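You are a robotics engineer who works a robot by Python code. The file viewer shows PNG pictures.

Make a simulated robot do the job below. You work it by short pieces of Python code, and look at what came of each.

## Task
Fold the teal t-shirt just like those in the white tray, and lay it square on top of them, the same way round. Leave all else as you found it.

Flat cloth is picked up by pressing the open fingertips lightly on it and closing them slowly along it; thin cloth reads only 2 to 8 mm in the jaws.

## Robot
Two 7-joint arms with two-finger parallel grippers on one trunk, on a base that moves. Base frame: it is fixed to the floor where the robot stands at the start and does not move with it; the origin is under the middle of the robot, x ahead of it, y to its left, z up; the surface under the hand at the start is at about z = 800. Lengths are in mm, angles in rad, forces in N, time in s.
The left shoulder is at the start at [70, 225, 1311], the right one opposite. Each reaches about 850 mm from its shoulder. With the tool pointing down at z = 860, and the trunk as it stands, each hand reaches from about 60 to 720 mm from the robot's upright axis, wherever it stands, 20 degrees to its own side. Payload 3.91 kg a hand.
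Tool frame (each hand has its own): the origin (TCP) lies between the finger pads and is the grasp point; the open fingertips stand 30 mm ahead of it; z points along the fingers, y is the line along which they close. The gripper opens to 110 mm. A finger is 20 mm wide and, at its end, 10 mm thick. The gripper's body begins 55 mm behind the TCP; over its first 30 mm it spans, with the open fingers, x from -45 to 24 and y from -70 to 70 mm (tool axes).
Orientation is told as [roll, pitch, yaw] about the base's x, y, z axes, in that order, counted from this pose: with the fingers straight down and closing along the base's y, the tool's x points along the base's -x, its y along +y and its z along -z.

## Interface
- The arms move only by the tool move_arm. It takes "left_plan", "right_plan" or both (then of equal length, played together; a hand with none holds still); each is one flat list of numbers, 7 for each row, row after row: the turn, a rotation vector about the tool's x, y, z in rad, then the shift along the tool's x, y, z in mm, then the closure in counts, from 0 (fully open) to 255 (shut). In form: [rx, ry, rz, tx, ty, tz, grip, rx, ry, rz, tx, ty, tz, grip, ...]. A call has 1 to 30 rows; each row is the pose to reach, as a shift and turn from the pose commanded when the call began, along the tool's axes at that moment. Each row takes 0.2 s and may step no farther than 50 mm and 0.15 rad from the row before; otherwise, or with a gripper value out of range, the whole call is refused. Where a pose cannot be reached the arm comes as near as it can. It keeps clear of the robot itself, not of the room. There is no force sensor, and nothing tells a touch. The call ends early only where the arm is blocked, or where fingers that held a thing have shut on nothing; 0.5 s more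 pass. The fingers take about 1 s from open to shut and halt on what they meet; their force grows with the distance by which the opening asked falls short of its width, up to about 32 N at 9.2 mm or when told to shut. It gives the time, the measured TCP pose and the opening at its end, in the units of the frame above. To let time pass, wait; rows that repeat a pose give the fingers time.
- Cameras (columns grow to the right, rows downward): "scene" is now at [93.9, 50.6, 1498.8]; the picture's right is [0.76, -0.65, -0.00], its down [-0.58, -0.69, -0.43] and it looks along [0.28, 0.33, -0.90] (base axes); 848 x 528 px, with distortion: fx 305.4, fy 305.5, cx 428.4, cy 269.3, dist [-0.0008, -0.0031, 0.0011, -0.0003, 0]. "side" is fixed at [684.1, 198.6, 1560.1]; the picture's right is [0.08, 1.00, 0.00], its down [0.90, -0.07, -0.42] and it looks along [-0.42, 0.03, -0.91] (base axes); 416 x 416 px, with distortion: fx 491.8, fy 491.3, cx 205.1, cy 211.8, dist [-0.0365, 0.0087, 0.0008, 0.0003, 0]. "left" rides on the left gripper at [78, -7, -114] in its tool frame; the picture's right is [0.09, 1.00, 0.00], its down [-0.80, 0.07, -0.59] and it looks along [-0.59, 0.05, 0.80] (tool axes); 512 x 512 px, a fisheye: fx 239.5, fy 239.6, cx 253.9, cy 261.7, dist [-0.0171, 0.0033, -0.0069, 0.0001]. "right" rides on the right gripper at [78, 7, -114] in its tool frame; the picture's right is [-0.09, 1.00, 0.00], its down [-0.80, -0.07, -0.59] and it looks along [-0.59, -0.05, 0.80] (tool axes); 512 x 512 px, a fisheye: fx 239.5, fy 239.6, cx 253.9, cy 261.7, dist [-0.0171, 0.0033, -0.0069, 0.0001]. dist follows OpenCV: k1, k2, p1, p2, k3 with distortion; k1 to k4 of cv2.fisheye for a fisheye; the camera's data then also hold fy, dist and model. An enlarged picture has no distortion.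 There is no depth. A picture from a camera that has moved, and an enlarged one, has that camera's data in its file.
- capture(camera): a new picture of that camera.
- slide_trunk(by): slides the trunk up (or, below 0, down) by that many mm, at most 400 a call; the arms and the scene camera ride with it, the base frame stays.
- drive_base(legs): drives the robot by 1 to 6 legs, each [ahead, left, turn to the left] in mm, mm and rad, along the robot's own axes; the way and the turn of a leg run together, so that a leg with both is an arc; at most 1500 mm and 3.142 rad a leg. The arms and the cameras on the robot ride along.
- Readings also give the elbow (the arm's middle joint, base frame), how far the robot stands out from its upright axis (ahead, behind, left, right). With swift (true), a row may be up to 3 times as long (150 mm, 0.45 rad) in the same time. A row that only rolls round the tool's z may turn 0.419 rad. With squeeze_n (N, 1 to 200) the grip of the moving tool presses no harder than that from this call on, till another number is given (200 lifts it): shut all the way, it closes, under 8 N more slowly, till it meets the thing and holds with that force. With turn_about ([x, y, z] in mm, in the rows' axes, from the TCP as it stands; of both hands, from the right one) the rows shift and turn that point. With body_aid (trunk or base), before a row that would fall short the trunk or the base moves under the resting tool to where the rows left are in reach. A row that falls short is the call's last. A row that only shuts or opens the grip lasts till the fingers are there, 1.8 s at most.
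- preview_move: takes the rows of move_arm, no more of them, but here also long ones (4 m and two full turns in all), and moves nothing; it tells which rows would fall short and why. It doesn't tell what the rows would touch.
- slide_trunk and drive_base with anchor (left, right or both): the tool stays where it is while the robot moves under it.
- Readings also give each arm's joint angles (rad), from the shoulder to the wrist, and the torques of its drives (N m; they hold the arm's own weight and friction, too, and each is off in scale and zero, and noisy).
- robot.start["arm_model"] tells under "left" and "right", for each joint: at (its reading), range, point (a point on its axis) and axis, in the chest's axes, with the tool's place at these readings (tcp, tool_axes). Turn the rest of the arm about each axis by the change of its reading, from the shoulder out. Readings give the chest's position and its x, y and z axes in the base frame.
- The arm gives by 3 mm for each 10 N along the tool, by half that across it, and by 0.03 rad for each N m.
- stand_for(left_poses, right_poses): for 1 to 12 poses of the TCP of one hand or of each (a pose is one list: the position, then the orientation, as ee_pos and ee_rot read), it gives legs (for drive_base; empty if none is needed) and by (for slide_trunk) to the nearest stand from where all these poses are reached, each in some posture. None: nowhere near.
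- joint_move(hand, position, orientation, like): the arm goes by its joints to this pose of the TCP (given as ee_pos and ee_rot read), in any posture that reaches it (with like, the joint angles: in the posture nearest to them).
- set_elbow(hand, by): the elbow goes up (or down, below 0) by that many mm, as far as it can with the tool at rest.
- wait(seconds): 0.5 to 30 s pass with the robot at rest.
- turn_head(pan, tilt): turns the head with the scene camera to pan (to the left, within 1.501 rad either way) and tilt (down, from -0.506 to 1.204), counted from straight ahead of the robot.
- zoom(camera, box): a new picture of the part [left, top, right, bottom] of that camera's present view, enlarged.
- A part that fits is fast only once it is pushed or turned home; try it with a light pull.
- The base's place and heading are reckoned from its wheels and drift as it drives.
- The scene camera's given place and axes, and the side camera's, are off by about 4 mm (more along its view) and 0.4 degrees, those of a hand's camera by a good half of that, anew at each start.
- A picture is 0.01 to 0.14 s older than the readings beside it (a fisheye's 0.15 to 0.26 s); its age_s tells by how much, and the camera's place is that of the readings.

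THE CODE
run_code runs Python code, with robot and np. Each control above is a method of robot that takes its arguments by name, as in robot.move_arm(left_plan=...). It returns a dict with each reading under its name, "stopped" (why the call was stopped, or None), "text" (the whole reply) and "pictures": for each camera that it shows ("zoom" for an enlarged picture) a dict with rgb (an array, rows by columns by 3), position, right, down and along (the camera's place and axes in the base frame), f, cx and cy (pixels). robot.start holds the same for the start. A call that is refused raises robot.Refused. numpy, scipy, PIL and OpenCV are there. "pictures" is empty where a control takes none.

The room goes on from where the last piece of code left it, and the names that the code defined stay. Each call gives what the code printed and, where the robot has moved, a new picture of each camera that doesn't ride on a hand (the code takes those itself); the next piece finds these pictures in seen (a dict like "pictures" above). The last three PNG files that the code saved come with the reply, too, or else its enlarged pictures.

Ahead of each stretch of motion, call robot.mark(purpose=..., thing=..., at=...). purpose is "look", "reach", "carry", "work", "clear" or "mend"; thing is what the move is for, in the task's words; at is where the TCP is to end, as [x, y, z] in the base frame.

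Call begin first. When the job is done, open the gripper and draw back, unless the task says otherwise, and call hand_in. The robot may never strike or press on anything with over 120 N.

Request:
begin()

```text
The code runs in /workdir/runs/start0.
time_s: 0.0
left_ee_pos: [341.4, 444.7, 981.3]
left_ee_rot: [-0.002, 0.002, 0.0]
left_gripper_width: 110.0
left_joint angles: [-0.037, 1.791, -0.349, 2.007, -1.131, 0.04, 1.981]
left_joint torques: [6.82, 12.92, 7.98, -1.06, -0.09, 0.07, -0.09]
left_elbow: [91.0, 519.0, 1369.0]
right_ee_pos: [375.4, 6.0, 949.0]
right_ee_rot: [-0.002, 0.0, 0.0]
right_gripper_width: 110.0
right_joint angles: [0.077, -0.021, -0.677, 1.913, 0.077, -1.986, 0.607]
right_joint torques: [8.06, -4.27, 0.11, 8.51, -0.03, 0.07, 0.09]
right_elbow: [109.0, -206.0, 1013.0]
trunk travel left (down, up): [-806.0, 134.0]
robot x, y, heading: [0.7, -0.4, -0.003]
stands out: [430.0, 260.0, 590.0, 290.0]
chest position: [3.4, 2.8, 1310.6]
chest axes: [[1.0, 0.0, -0.0026], [0.0, 1.0, -0.0022], [0.0026, 0.0022, 1.0]]
head pan, tilt: [0.869, 1.122]
at 0 s; pictures: scene, side
```

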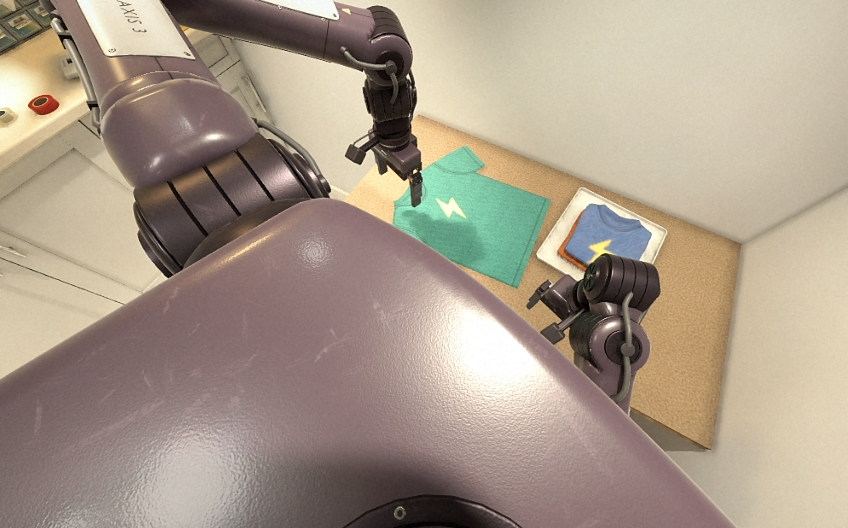

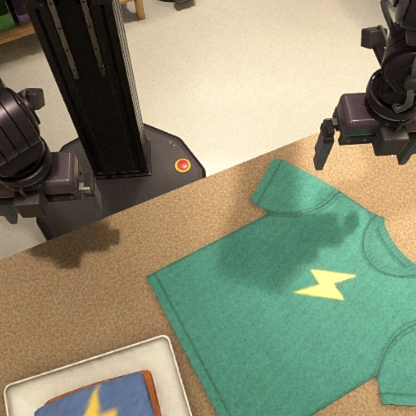

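```python
import cv2, json
from PIL import Image
print(robot.start.keys())
for k,v in robot.start['pictures'].items():
    print(k,{a:b for a,b in v.items() if a!='rgb'})
z1=robot.zoom(camera='scene',box=[520,170,680,300])
z2=robot.zoom(camera='scene',box=[370,130,570,300])
z3=robot.zoom(camera='side',box=[0,300,210,416])
print(z1['text'])
print(robot.start['arm_model'])
```

```text
dict_keys(['stopped', 'text', 'time_s', 'left_ee_pos', 'left_ee_rot', 'left_gripper_width', 'left_joint angles', 'left_joint torques', 'left_elbow', 'right_ee_pos', 'right_ee_rot', 'right_gripper_width', 'right_joint angles', 'right_joint torques', 'right_elbow', 'trunk travel left (down, up)', 'robot x, y, heading', 'stands out', 'chest position', 'chest axes', 'head pan, tilt', 'pictures', 'arm_model'])
scene {'position': array([  93.9,   50.6, 1498.8]), 'right': array([ 7.635e-01, -6.458e-01, -6.000e-04]), 'down': array([-0.5832, -0.6892, -0.4299]), 'along': array([ 0.2772,  0.3286, -0.9029]), 'f': 305.4, 'cx': 428.4, 'cy': 269.3, 'fy': 305.5, 'dist': array([-0.0008, -0.0031,  0.0011, -0.0003,  0.    ]), 'model': 'radial', 'age_s': 0.053}
right {'position': array([ 298.3,   13.2, 1063.3]), 'right': array([ 0.0873,  0.9962, -0.0019]), 'down': array([ 0.8013, -0.0691,  0.5943]), 'along': array([ 0.592 , -0.0534, -0.8042]), 'f': 239.5, 'cx': 253.9, 'cy': 261.7, 'fy': 239.6, 'dist': array([-0.0171,  0.0033, -0.0069,  0.0001]), 'model': 'fisheye', 'age_s': 0.216}
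left {'position': array([ 263.9,  437.2, 1095.2]), 'right': array([-0.0893,  0.996 , -0.001 ]), 'down': array([0.8017, 0.0724, 0.5935]), 'along': array([ 0.5911,  0.0522, -0.8049]), 'f': 239.5, 'cx': 253.9, 'cy': 261.7, 'fy': 239.6, 'dist': array([-0.0171,  0.0033, -0.0069,  0.0001]), 'model': 'fisheye', 'age_s': 0.206}
side {'position': array([ 684.1,  198.6, 1560.1]), 'right': array([0.0821, 0.9966, 0.    ]), 'down': array([ 0.9038, -0.0744, -0.4215]), 'along': array([-0.4201,  0.0346, -0.9068]), 'f': 491.8, 'cx': 205.1, 'cy': 211.8, 'fy': 491.3, 'dist': array([-0.0365,  0.0087,  0.0008,  0.0003,  0.    ]), 'model': 'radial', 'age_s': 0.035}
4.04 times; it has an f, cx and cy of its own
{'left': {'at': [-0.03613, 1.79053, -0.34959, 2.00626, -1.13045, 0.04102, 1.98095], 'range': [[-1.15192, 2.96706], [-0.40143, 2.56563], [-2.56563, 2.56563], [0.03491, 2.51327], [-1.46608, 1.46608], [-2.00713, 2.00713], [-3.00197, 3.00197]], 'point': [[66.6, 152.1, 0.7], [66.6, 222.1, 0.8], [67.3, 309.9, 20.6], [87.4, 516.3, 59.5], [334.2, 436.8, -60.5], [335.7, 439.9, -135.4], [335.9, 440.1, -190.4]], 'axis': [[0.0, -1.0, -0.0022], [0.9994, 0.0001, -0.0335], [-0.0073, -0.9755, -0.2199], [-0.3731, 0.2067, -0.9045], [-0.398, -0.9163, -0.0452], [-0.9172, 0.3985, -0.0019], [-0.0034, -0.0031, 1.0]], 'slides': [False, False, False, False, False, False, False], 'tcp': [336.3, 440.5, -325.4], 'tool_axes': [[-1.0, -0.0003, -0.0034], [-0.0003, 1.0, 0.0031], [0.0034, 0.0031, -1.0]]}, 'right': {'at': [0.07714, -0.02129, -0.67719, 1.91253, 0.07645, -1.98531, 0.60703], 'range': [[-1.15192, 2.96706], [-0.40143, 2.56563], [-2.56563, 2.56563], [0.03491, 2.51327], [-1.46608, 1.46608], [-2.00713, 2.00713], [-3.00197, 3.00197]], 'point': [[66.6, -157.8, 0.0], [66.6, -227.8, -0.1], [73.8, -225.7, -89.8], [106.0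, -208.3, -297.6], [313.5, -37.7, -200.1], [369.7, 1.4, -169.5], [370.0, 1.5, -224.5]], 'axis': [[0.0, -1.0, -0.0022], [-0.9968, 0.0002, -0.0796], [0.0796, 0.0235, -0.9966], [0.6259, -0.7793, 0.0316], [0.335, 0.232, -0.9132], [0.5703, -0.8214, 0.0005], [0.0045, 0.0025, -1.0]], 'slides': [False, False, False, False, False, False, False], 'tcp': [370.6, 1.8, -359.5], 'tool_axes': [[-1.0, 0.0002, -0.0045], [0.0002, 1.0, 0.0025], [0.0045, 0.0025, -1.0]]}}
at 0 s; pictures: 002_zoom.png, 003_zoom.png, 004_zoom.png
```

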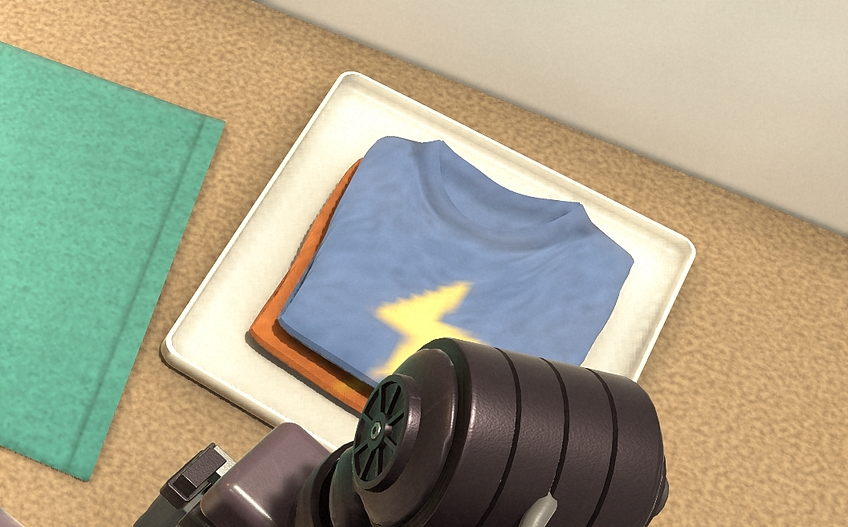

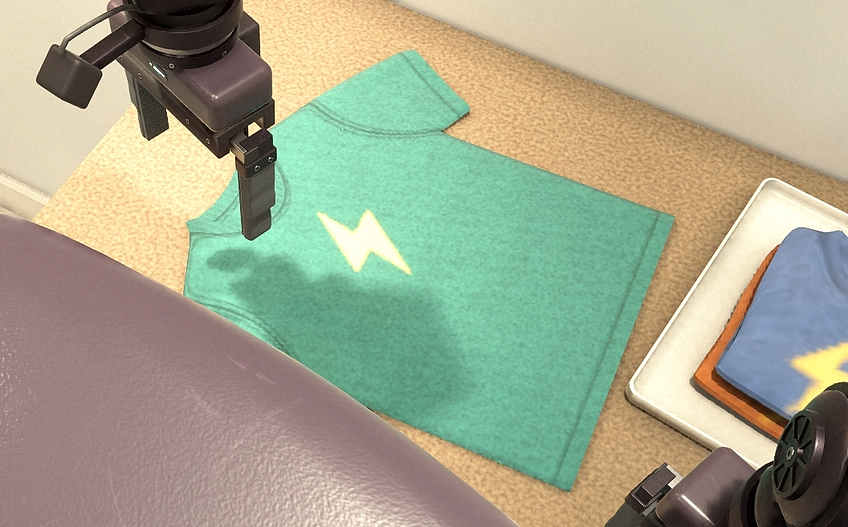

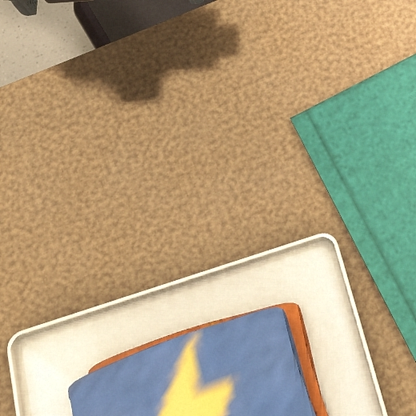

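```python
def cam_project(c,P):
    P=np.asarray(P,float); d=P-c['position']
    X=d@c['right'];Y=d@c['down'];Z=d@c['along']
    f=c['f'];fy=c.get('fy',f);dist=c.get('dist',None);m=c.get('model',None)
    Zs=np.where(Z>1e-6,Z,1e-6)
    x=X/Zs;y=Y/Zs
    if dist is not None and m=='fisheye':
        r=np.sqrt(X*X+Y*Y)+1e-9; th=np.arctan2(r,Z)
        k=dist; thd=th*(1+k[0]*th**2+k[1]*th**4+k[2]*th**6+k[3]*th**8)
        x=X/r*thd;y=Y/r*thd
    elif dist is not None:
        k1,k2,p1,p2,k3=dist; r2=x*x+y*y
        rad=1+k1*r2+k2*r2**2+k3*r2**3
        x,y=x*rad+2*p1*x*y+p2*(r2+2*x*x), y*rad+p1*(r2+2*y*y)+2*p2*x*y
        x=np.where(r2>4,1e4,x)
    return np.stack([f*x+c['cx'],fy*y+c['cy']],-1)
def cam_ray(c,uv):
    uv=np.asarray(uv,float).reshape(-1,1,2)
    K=np.array([[c['f'],0,c['cx']],[0,c.get('fy',c['f']),c['cy']],[0,0,1]])
    dist=c.get('dist',None)
    if dist is not None and c.get('model')=='fisheye':
        p=cv2.fisheye.undistortPoints(uv,K,np.array(dist,float))
    else:
        p=cv2.undistortPoints(uv,K,None if dist is None else np.array(dist,float))
    p=p.reshape(-1,2)
    d=p[:,:1]*c['right']+p[:,1:]*c['down']+c['along']
    return d/np.linalg.norm(d,axis=1,keepdims=True)
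def onz(c,uv,z):
    d=cam_ray(c,uv); t=(z-c['position'][2])/d[:,2]
    return c['position']+d*t[:,None]
def tri(lst):
    A=np.zeros((3,3));b=np.zeros(3);R=[]
    for c,uv in lst:
        d=cam_ray(c,uv)[0];M=np.eye(3)-np.outer(d,d);A+=M;b+=M@c['position'];R.append((M,c['position']))
    p=np.linalg.solve(A,b)
    return p,[round(float(np.linalg.norm(M@(p-o))),1) for M,o in R]
def save(a,name):
    Image.fromarray(np.asarray(a).astype(np.uint8)).save(name)
for cam in ['left','right']:
    r=robot.capture(camera=cam); globals()['c0_'+cam]=r['pictures'][cam]
    save(cv2.resize(r['pictures'][cam]['rgb'],(1024,1024),interpolation=cv2.INTER_CUBIC),cam+'0.png')
S0=robot.start['pictures']['scene'];D0=robot.start['pictures']['side']
print(onz(S0,[[518,287],[550,198],[466,146],[486,166],[477,175],[395,203],[741,243],[709,449],[419,116]],800))
print(onz(D0,[[147,277],[277,159],[251,200],[269,214],[382,216]],800))
```

```text
[[ 445.96867509  125.31726826  800.        ]
 [ 719.01507262  252.88611022  800.        ]
 [ 675.74426321  556.21737499  800.        ]
 [ 664.88634738  456.58282333  800.        ]
 [ 619.37299758  448.70819479  800.        ]
 [ 370.44388025  524.48873819  800.        ]
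 [ 993.16533768 -171.86226227  800.        ]
 [ 479.48925444 -356.60478263  800.        ]
 [ 650.49843467  757.83793369  800.        ]]
[[439.54242731 125.06348895 800.        ]
 [238.18457083 364.91341466 800.        ]
 [316.06911025 308.31544288 800.        ]
 [344.99678574 335.63337323 800.        ]
 [364.50837637 527.55056939 800.        ]]
at 0 s; pictures: left0.png, right0.png
```

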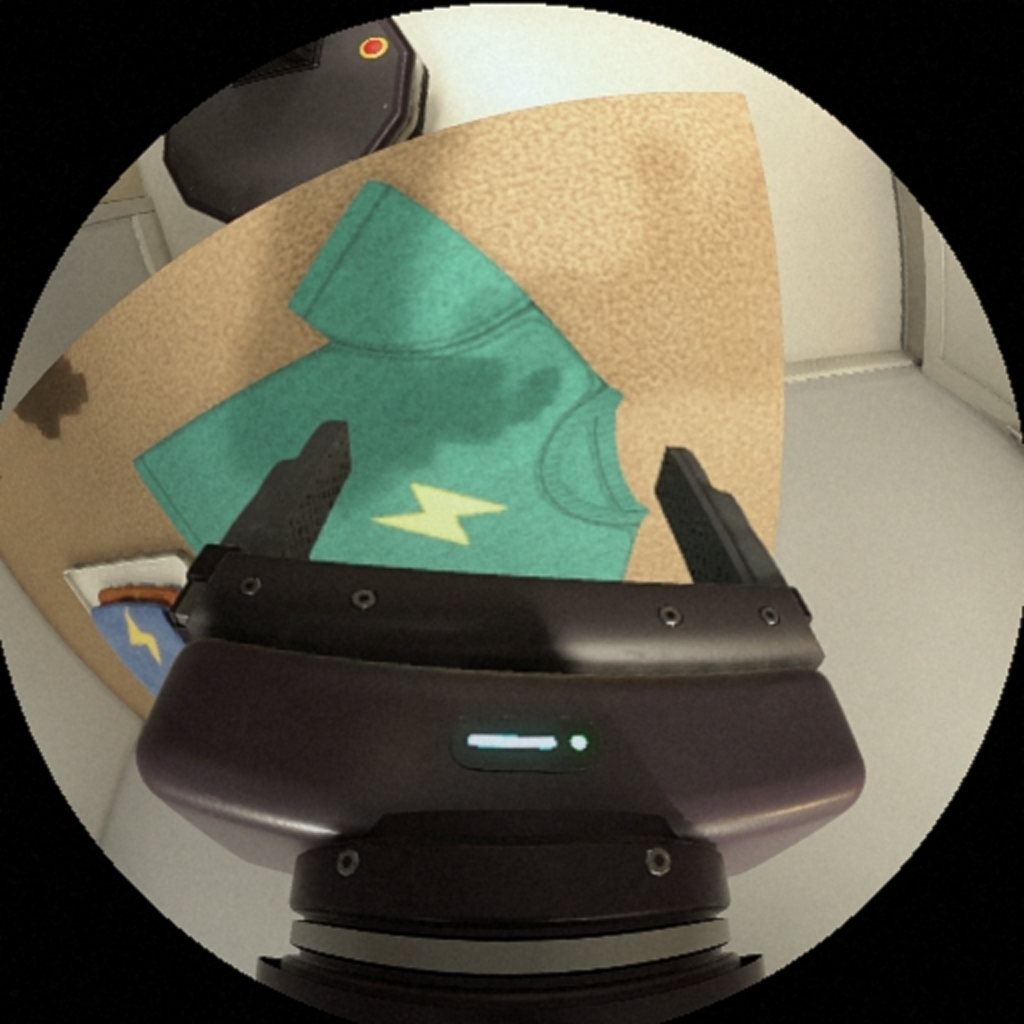

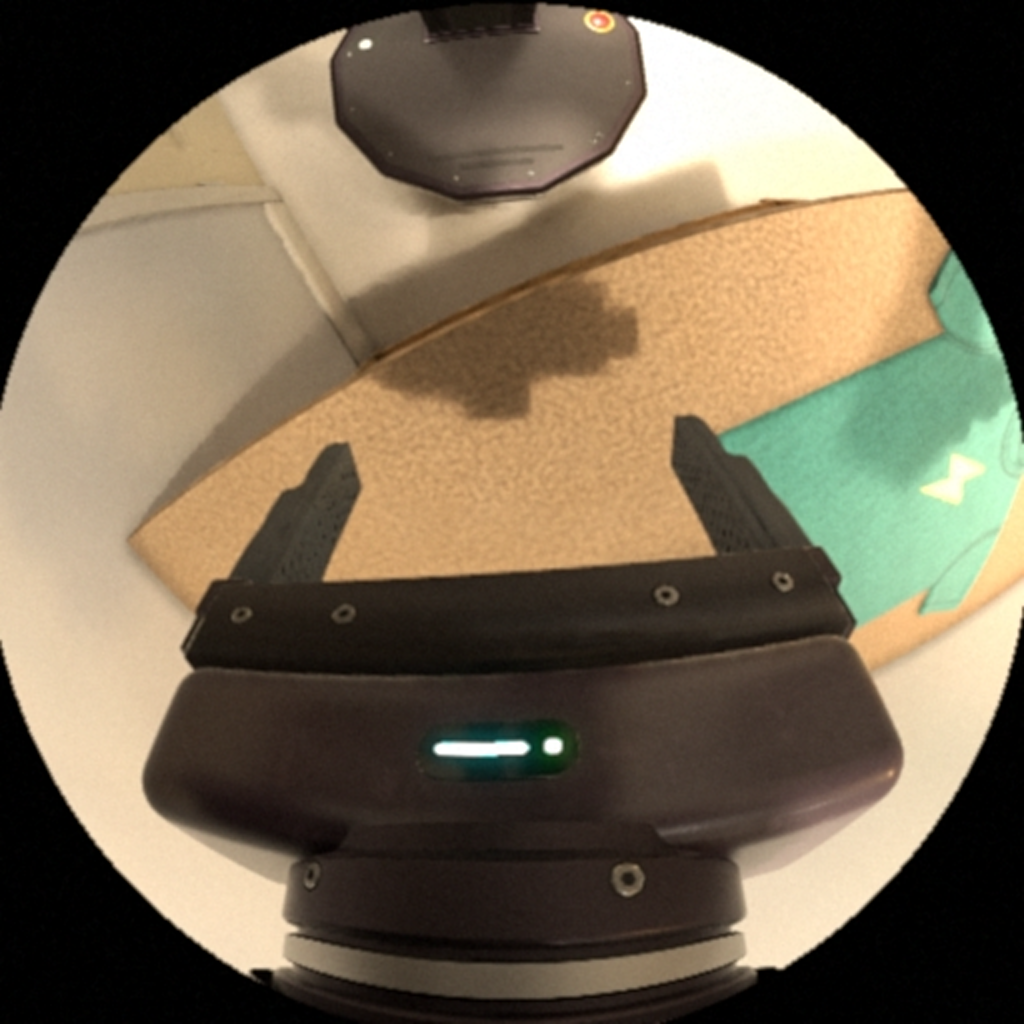

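```python
za=robot.zoom(camera='side',box=[100,346,170,416])
zb=robot.zoom(camera='scene',box=[545,200,630,285])
zc=robot.zoom(camera='left',box=[25,265,115,355])
for n,z in zip('abc',[za,zb,zc]):
    a=z['pictures']['zoom']['rgb']; print(a.shape)
    save(cv2.resize(a,None,fx=2 if a.shape[1]<600 else 1.4,fy=2 if a.shape[1]<600 else 1.4,interpolation=cv2.INTER_CUBIC),'z'+n+'.png')
```

```text
(416, 416, 3)
(527, 848, 3)
(512, 512, 3)
at 0 s; pictures: za.png, zb.png, zc.png
```

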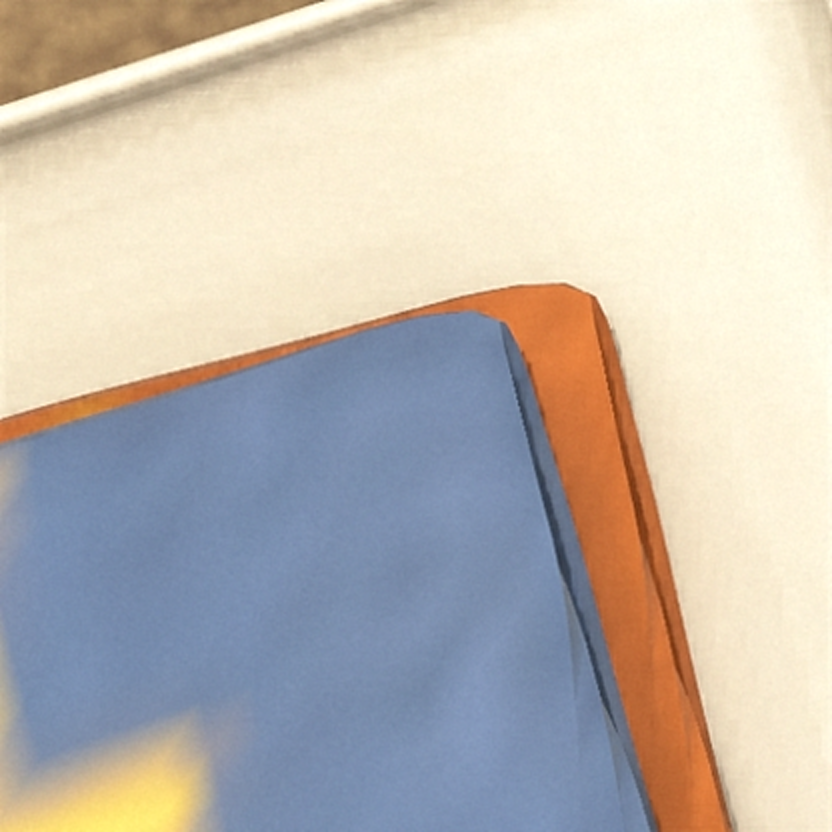

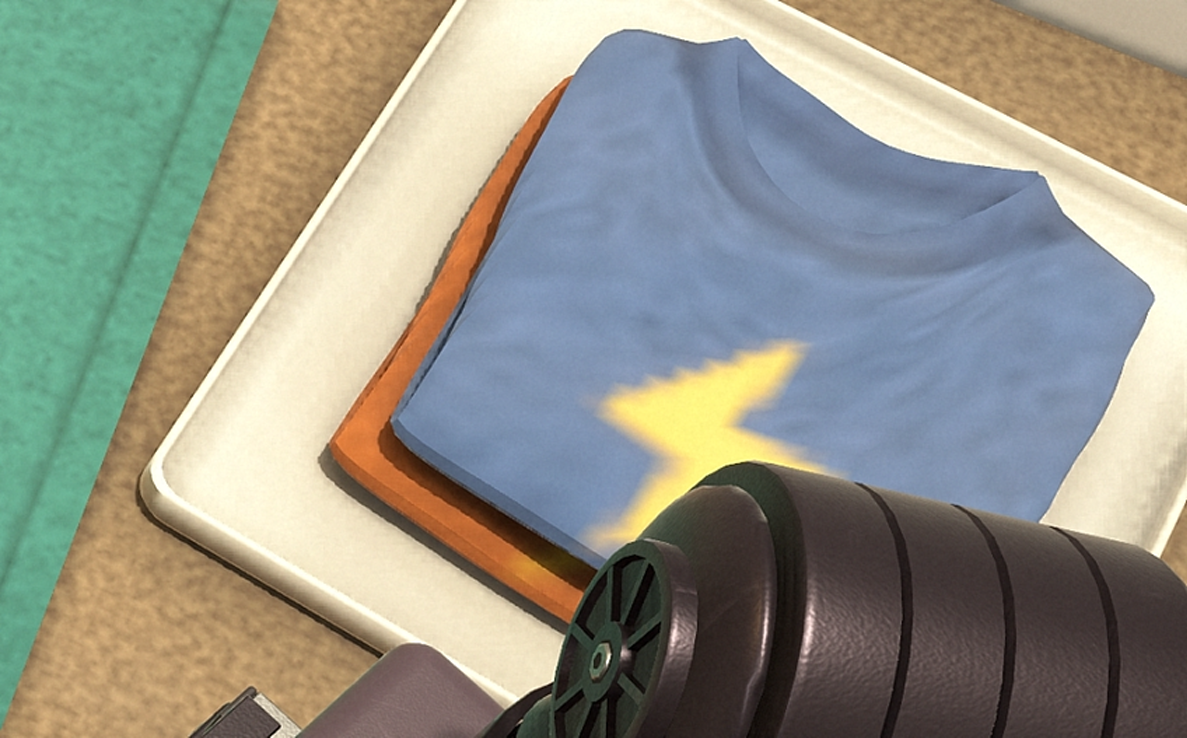

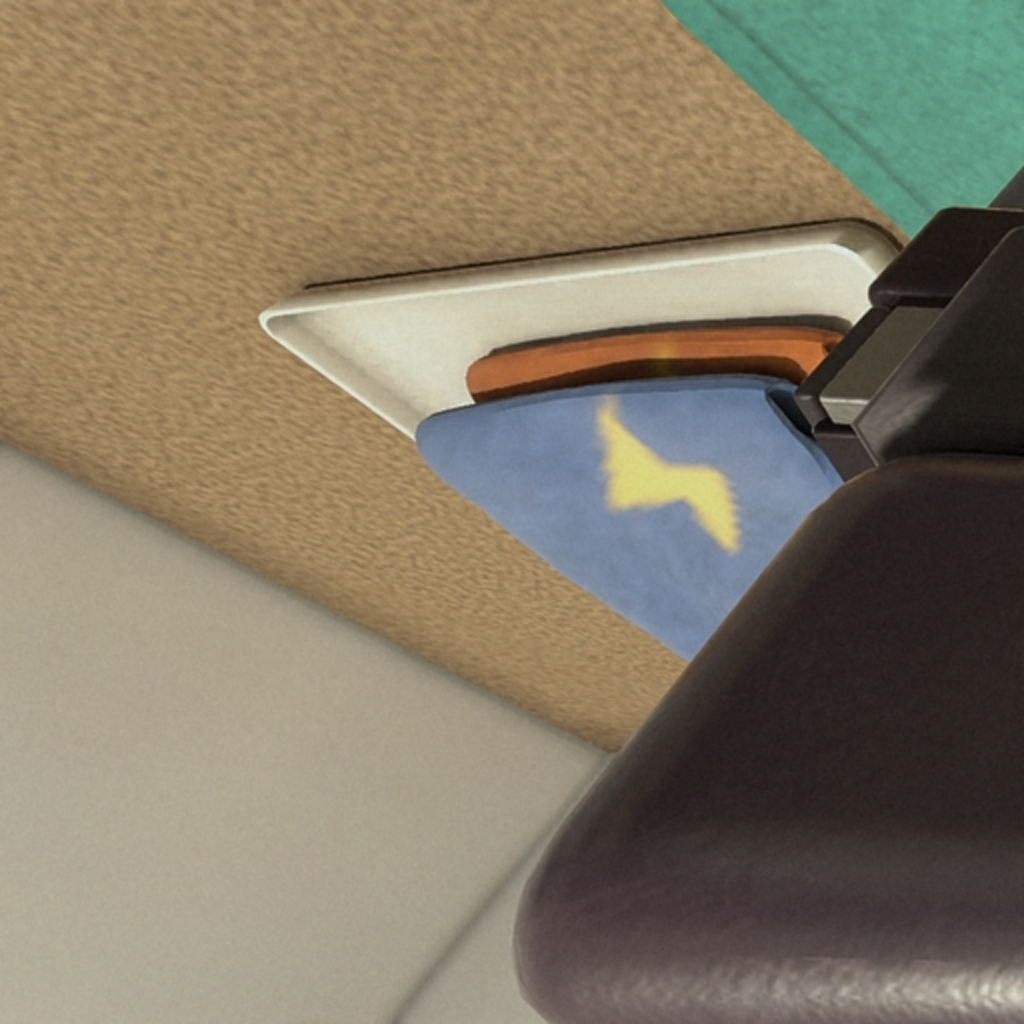

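```python
def topdown(c,z,org,ang,ext,s=1.0):
    # ext=(umin,umax,vmin,vmax): u = ahead dir(ang), v = left; picture up=u, left=v
    U=np.array([np.cos(ang),np.sin(ang),0]);V=np.array([-np.sin(ang),np.cos(ang),0])
    us=np.arange(ext[1],ext[0],-1/s);vs=np.arange(ext[3],ext[2],-1/s)
    P=np.array([org[0],org[1],z])+us[:,None,None]*U+vs[None,:,None]*V
    uv=cam_project(c,P).astype(np.float32)
    return cv2.remap(c['rgb'],uv[...,0],uv[...,1],cv2.INTER_CUBIC)
def grid(im,ext,s,step=50):
    im=im.copy()
    for u in range(int(np.ceil(ext[0]/step))*step,int(ext[1]),step):
        r=int(round((ext[1]-u)*s)); ov=im.copy(); cv2.line(ov,(0,r),(im.shape[1],r),(0,0,0),1); im=cv2.addWeighted(ov,.25,im,.75,0); cv2.putText(im,str(u),(2,r-2),0,0.4,(255,0,0),1)
    for v in range(int(np.ceil(ext[2]/step))*step,int(ext[3]),step):
        cc=int(round((ext[3]-v)*s)); ov=im.copy(); cv2.line(ov,(cc,0),(cc,im.shape[0]),(0,0,0),1); im=cv2.addWeighted(ov,.25,im,.75,0); cv2.putText(im,str(v),(cc+2,12),0,0.4,(255,0,0),1)
    return im
ext=(100,1050,-400,800)
save(grid(topdown(S0,800,(0,0),0,ext,1),ext,1),'t1.png')
save(grid(topdown(D0,800,(0,0),0,ext,1),ext,1),'t2.png')
save(grid(topdown(c0_left,800,(0,0),0,ext,1),ext,1),'t3.png')
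```

```text
at 0 s; pictures: t1.png, t2.png, t3.png
```

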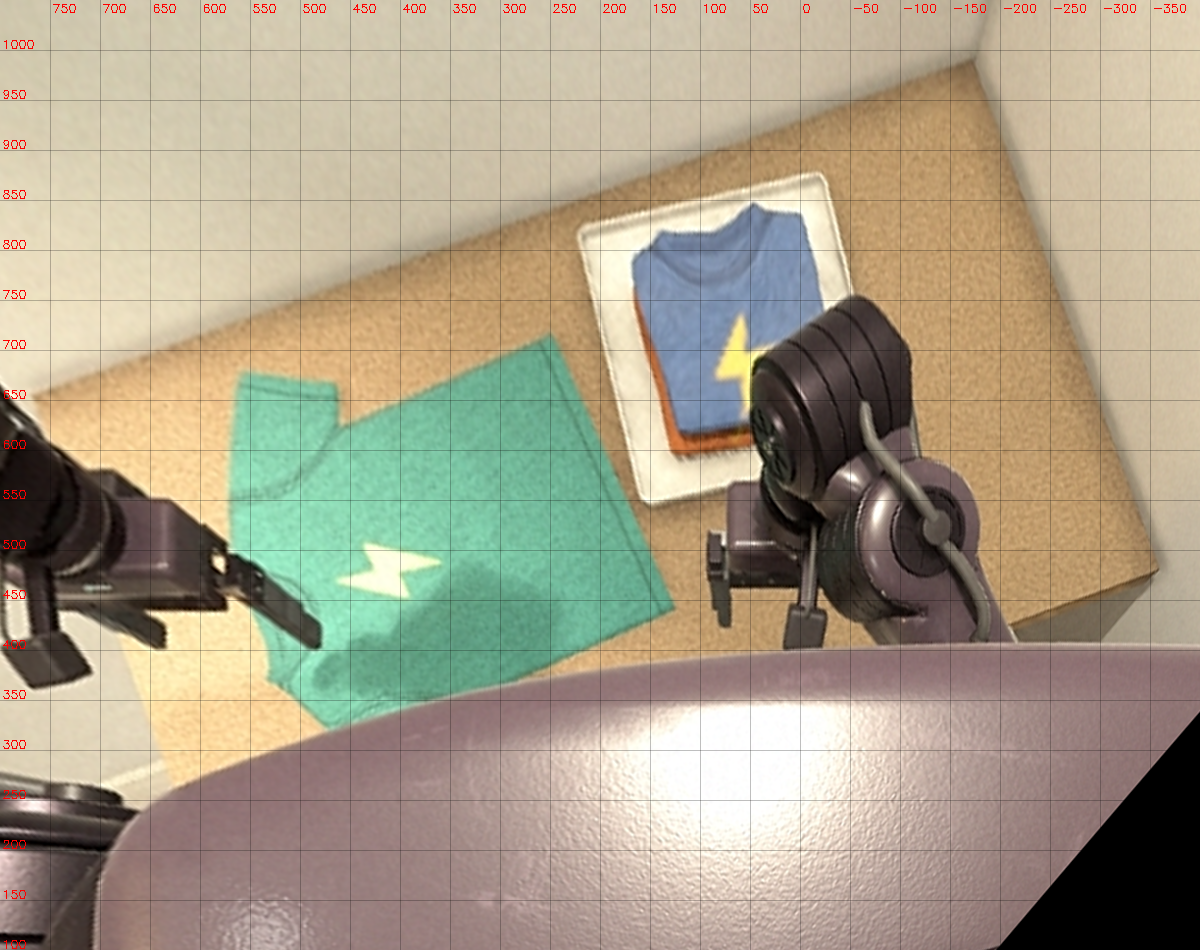

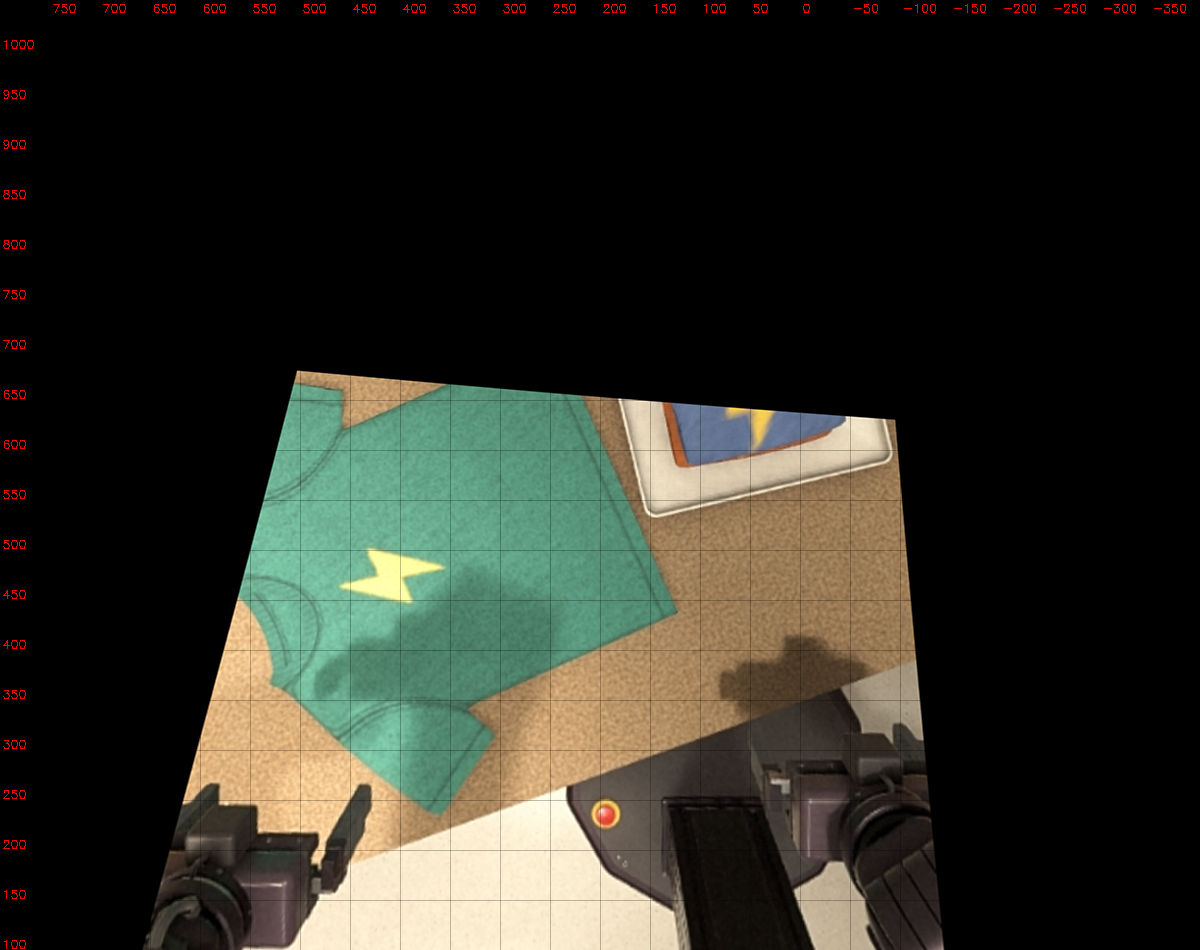

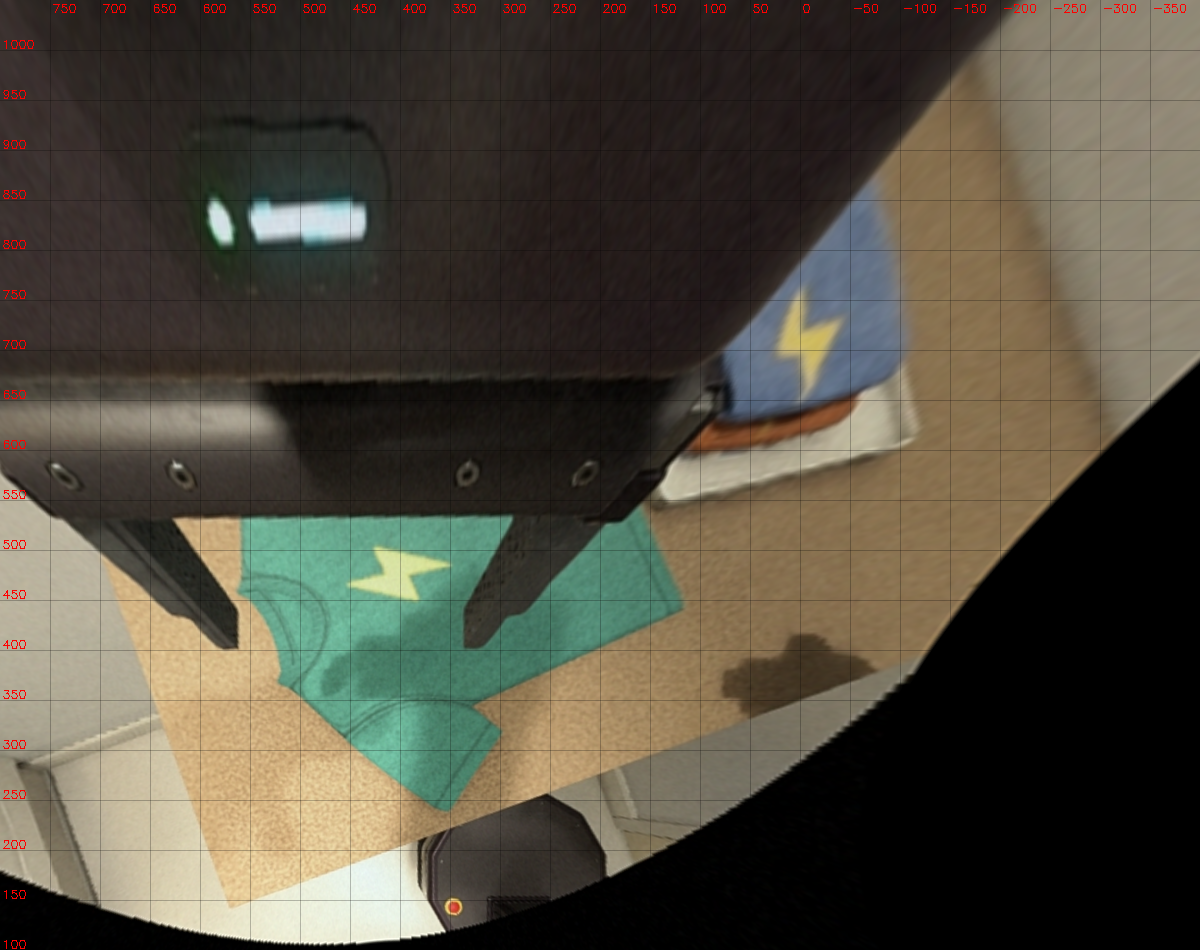

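```python
za=robot.zoom(camera='left',box=[255,180,345,280])
zb=robot.zoom(camera='side',box=[125,245,195,315])
zc=robot.zoom(camera='scene',box=[435,135,525,200])
for n,z in zip('abc',[za,zb,zc]):
    a=z['pictures']['zoom']['rgb']; print(a.shape)
    save(cv2.resize(a,None,fx=2 if a.shape[1]<600 else 1.4,fy=2 if a.shape[1]<600 else 1.4,interpolation=cv2.INTER_CUBIC),'z'+n+'.png')
```

```text
(512, 512, 3)
(416, 416, 3)
(527, 848, 3)
at 0 s; pictures: za.png, zb.png, zc.png
```

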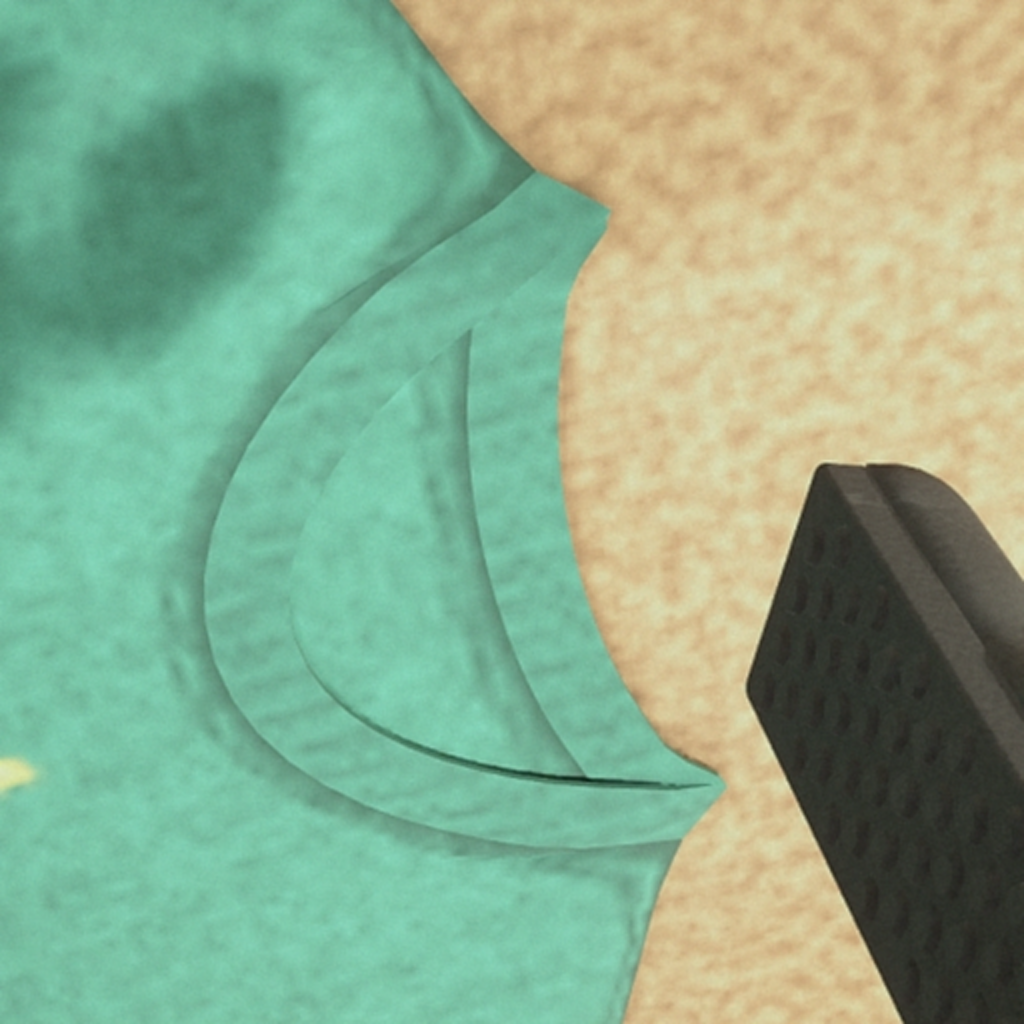

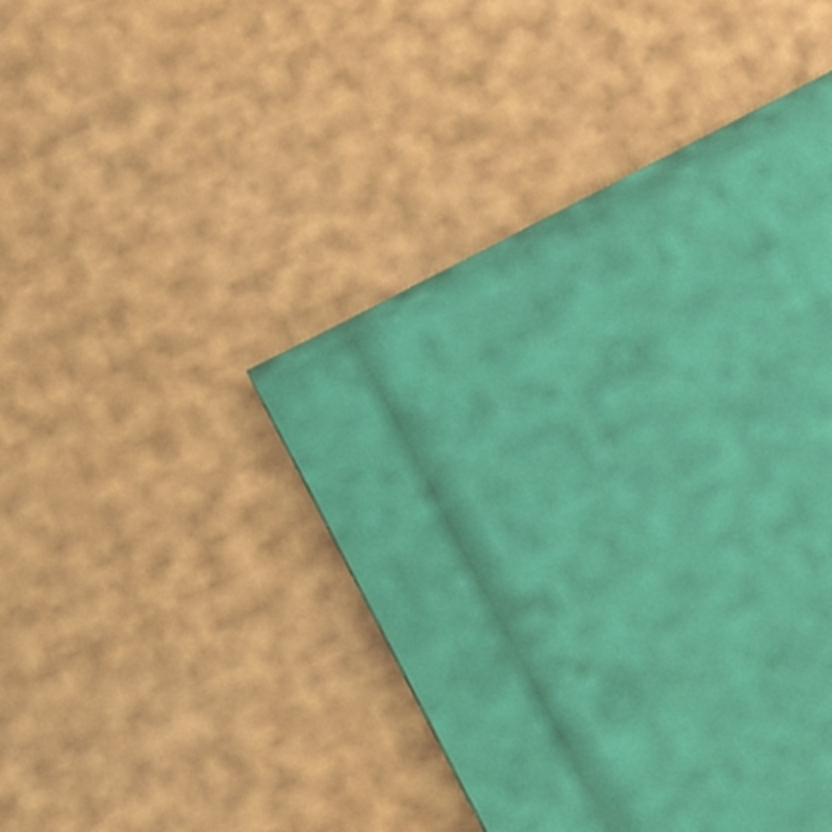

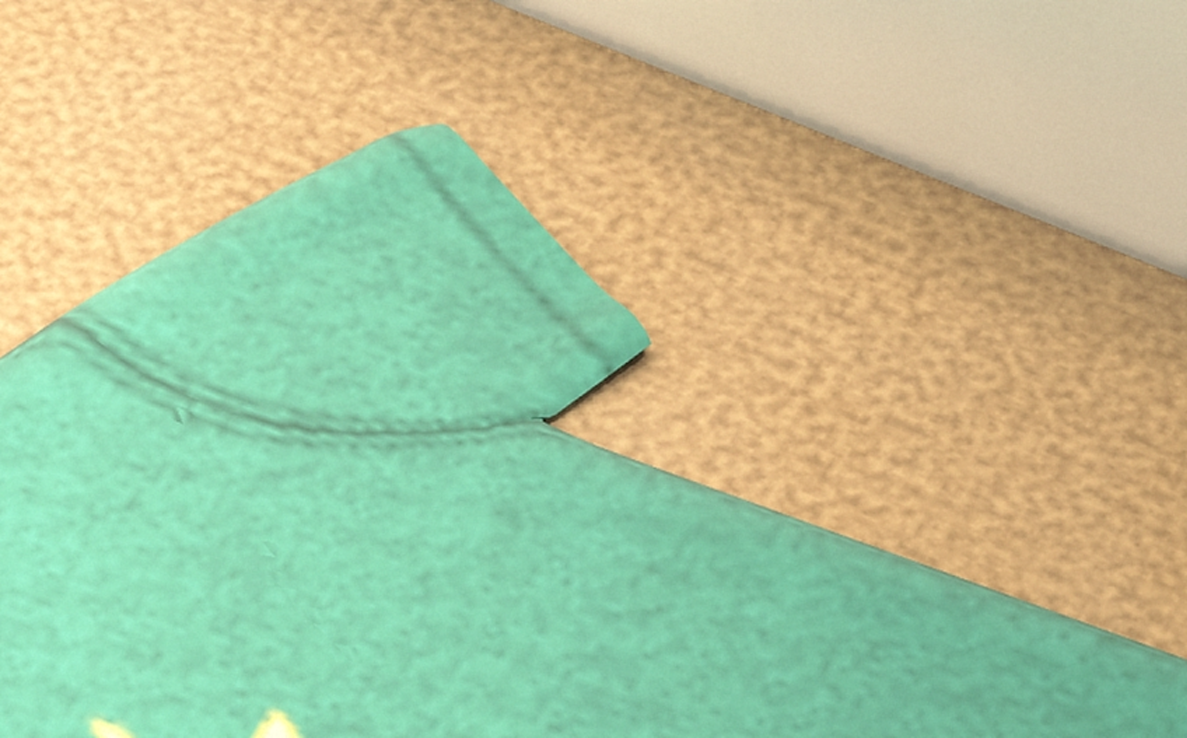

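```python
def Z(cam,box):
    return robot.zoom(camera=cam,box=box)['pictures']['zoom']
def bolt(c,lo=(150,150,0)):
    a=c['rgb'].astype(int)
    m=((a[...,0]>a[...,2]+25)&(a[...,1]>a[...,2]+25)&(a[...,0]>170)&(a[...,1]>a[...,0]-25)).astype(np.uint8)
    return m
zs=Z('scene',[425,185,480,230]); zd=Z('side',[285,250,365,330]); zl=Z('left',[175,215,265,290]); zr=Z('right',[445,205,505,270])
res=[]
ims=[]
for c in [zs,zd,zl,zr]:
    a=c['rgb'].astype(int)
    m=(a[...,0]>a[...,1]-35)&(a[...,1]>150)
    n,lab,st,ce=cv2.connectedComponentsWithStats(m.astype(np.uint8))
    h,w=m.shape
    cand=[i for i in range(1,n) if st[i,4]>1000 and st[i,0]>0 and st[i,1]>0 and st[i,0]+st[i,2]<w and st[i,1]+st[i,3]<h]
    i=max(cand,key=lambda i:st[i,4])
    ys,xs=np.nonzero(lab==i)
    P=onz(c,np.stack([xs,ys],1),803)
    # area-true centroid through top-down resampling
    c2=dict(c);c2['rgb']=((lab==i)*255).astype(np.uint8)
    td=topdown(c2,803,(0,0),0,(400,550,320,500),3)
    rr,cc=np.nonzero(td>127); p=np.array([550-rr.mean()/3,500-cc.mean()/3,803])
    print(p,len(rr)/9)
    res.append((c,cam_project(c,p)))
print(tri(res)); print(tri(res[:2])); print(tri(res[2:])); print(tri(res[:3]))
```

```text
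[478.01033873 409.64734957 803.        ] 2450.3333333333335
[476.12129137 409.16970271 803.        ] 2464.222222222222
[475.52046353 404.05866213 803.        ] 2416.222222222222
[475.1308712  411.59937556 803.        ] 2704.6666666666665
(array([474.9913181 , 407.01242354, 805.84335164]), [1.4, 2.3, 3.0, 1.7])
(array([476.72534787, 408.52599271, 805.20958571]), [0.0, 0.0])
(array([472.08782403, 404.58978756, 807.62702017]), [0.1, 0.1])
(array([475.69269789, 406.84254191, 805.70593863]), [1.3, 2.0, 3.1])
at 0 s; pictures: 014_zoom.png, 015_zoom.png, 016_zoom.png
```

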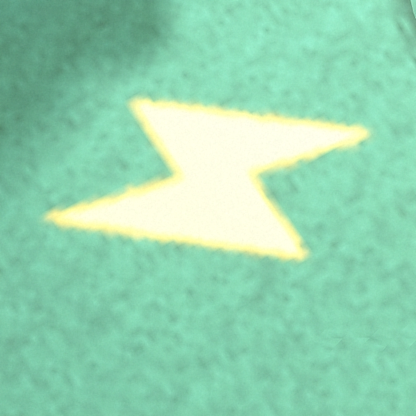

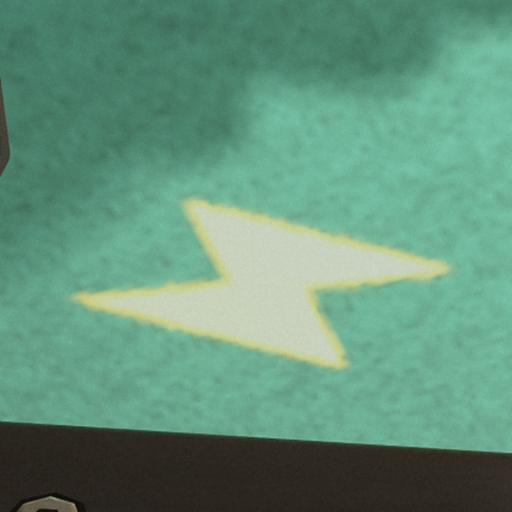

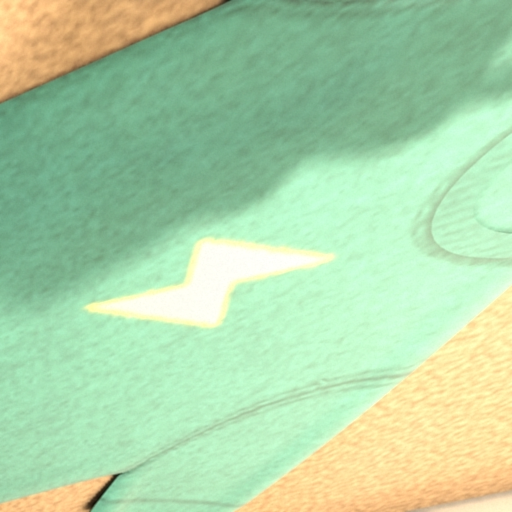

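```python
zs2=Z('scene',[530,175,675,290]); zd2=Z('side',[0,300,200,416]); zl2=Z('left',[25,265,115,355])
for zz in [835,845,855]:
    ext=(520,880,-110,250)
    row=[grid(topdown(c,zz,(0,0),0,ext,1.4),ext,1.4) for c in (zs2,zd2,zl2)]
    save(np.hstack(row),f'st{zz}.png')
```

```text
at 0 s; pictures: st835.png, st845.png, st855.png
```

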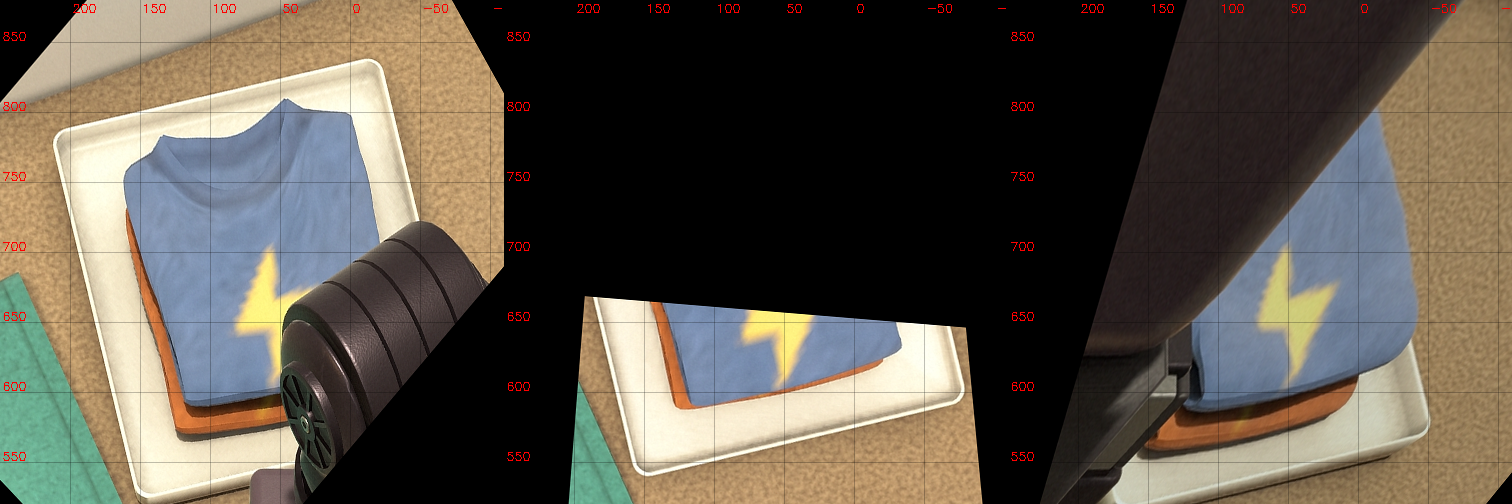

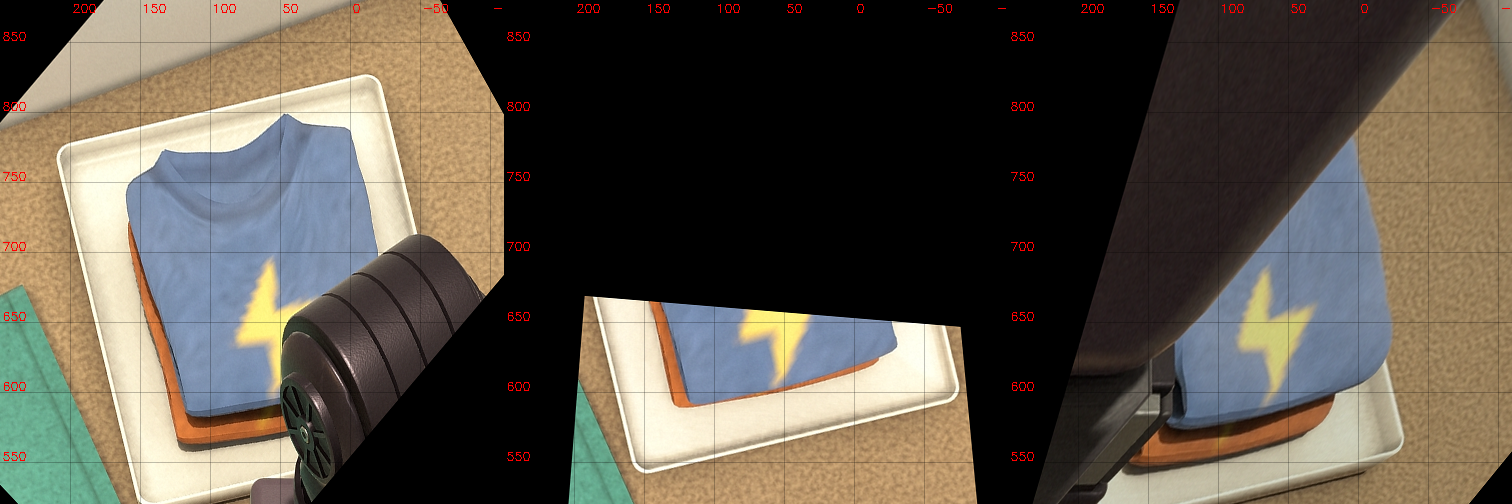

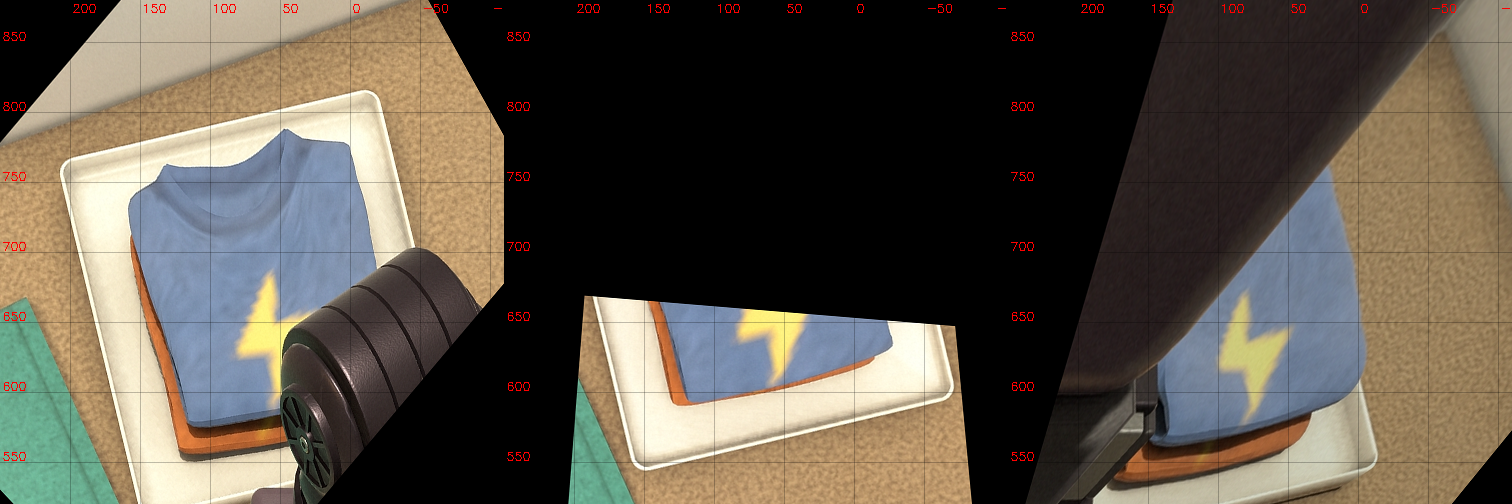

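```python
zs3=Z('scene',[380,135,560,295])
ang=np.radians(115)
ext=(-300,170,-270,270)
org=(476,408)
a=[grid(topdown(c,804,org,ang,ext,1.5),ext,1.5) for c in (zs3,D0,c0_left)]
save(a[0],'a0.png');save(a[1],'a1.png');save(a[2],'a2.png')
```

```text
at 0 s; pictures: a0.png, a1.png, a2.png
```

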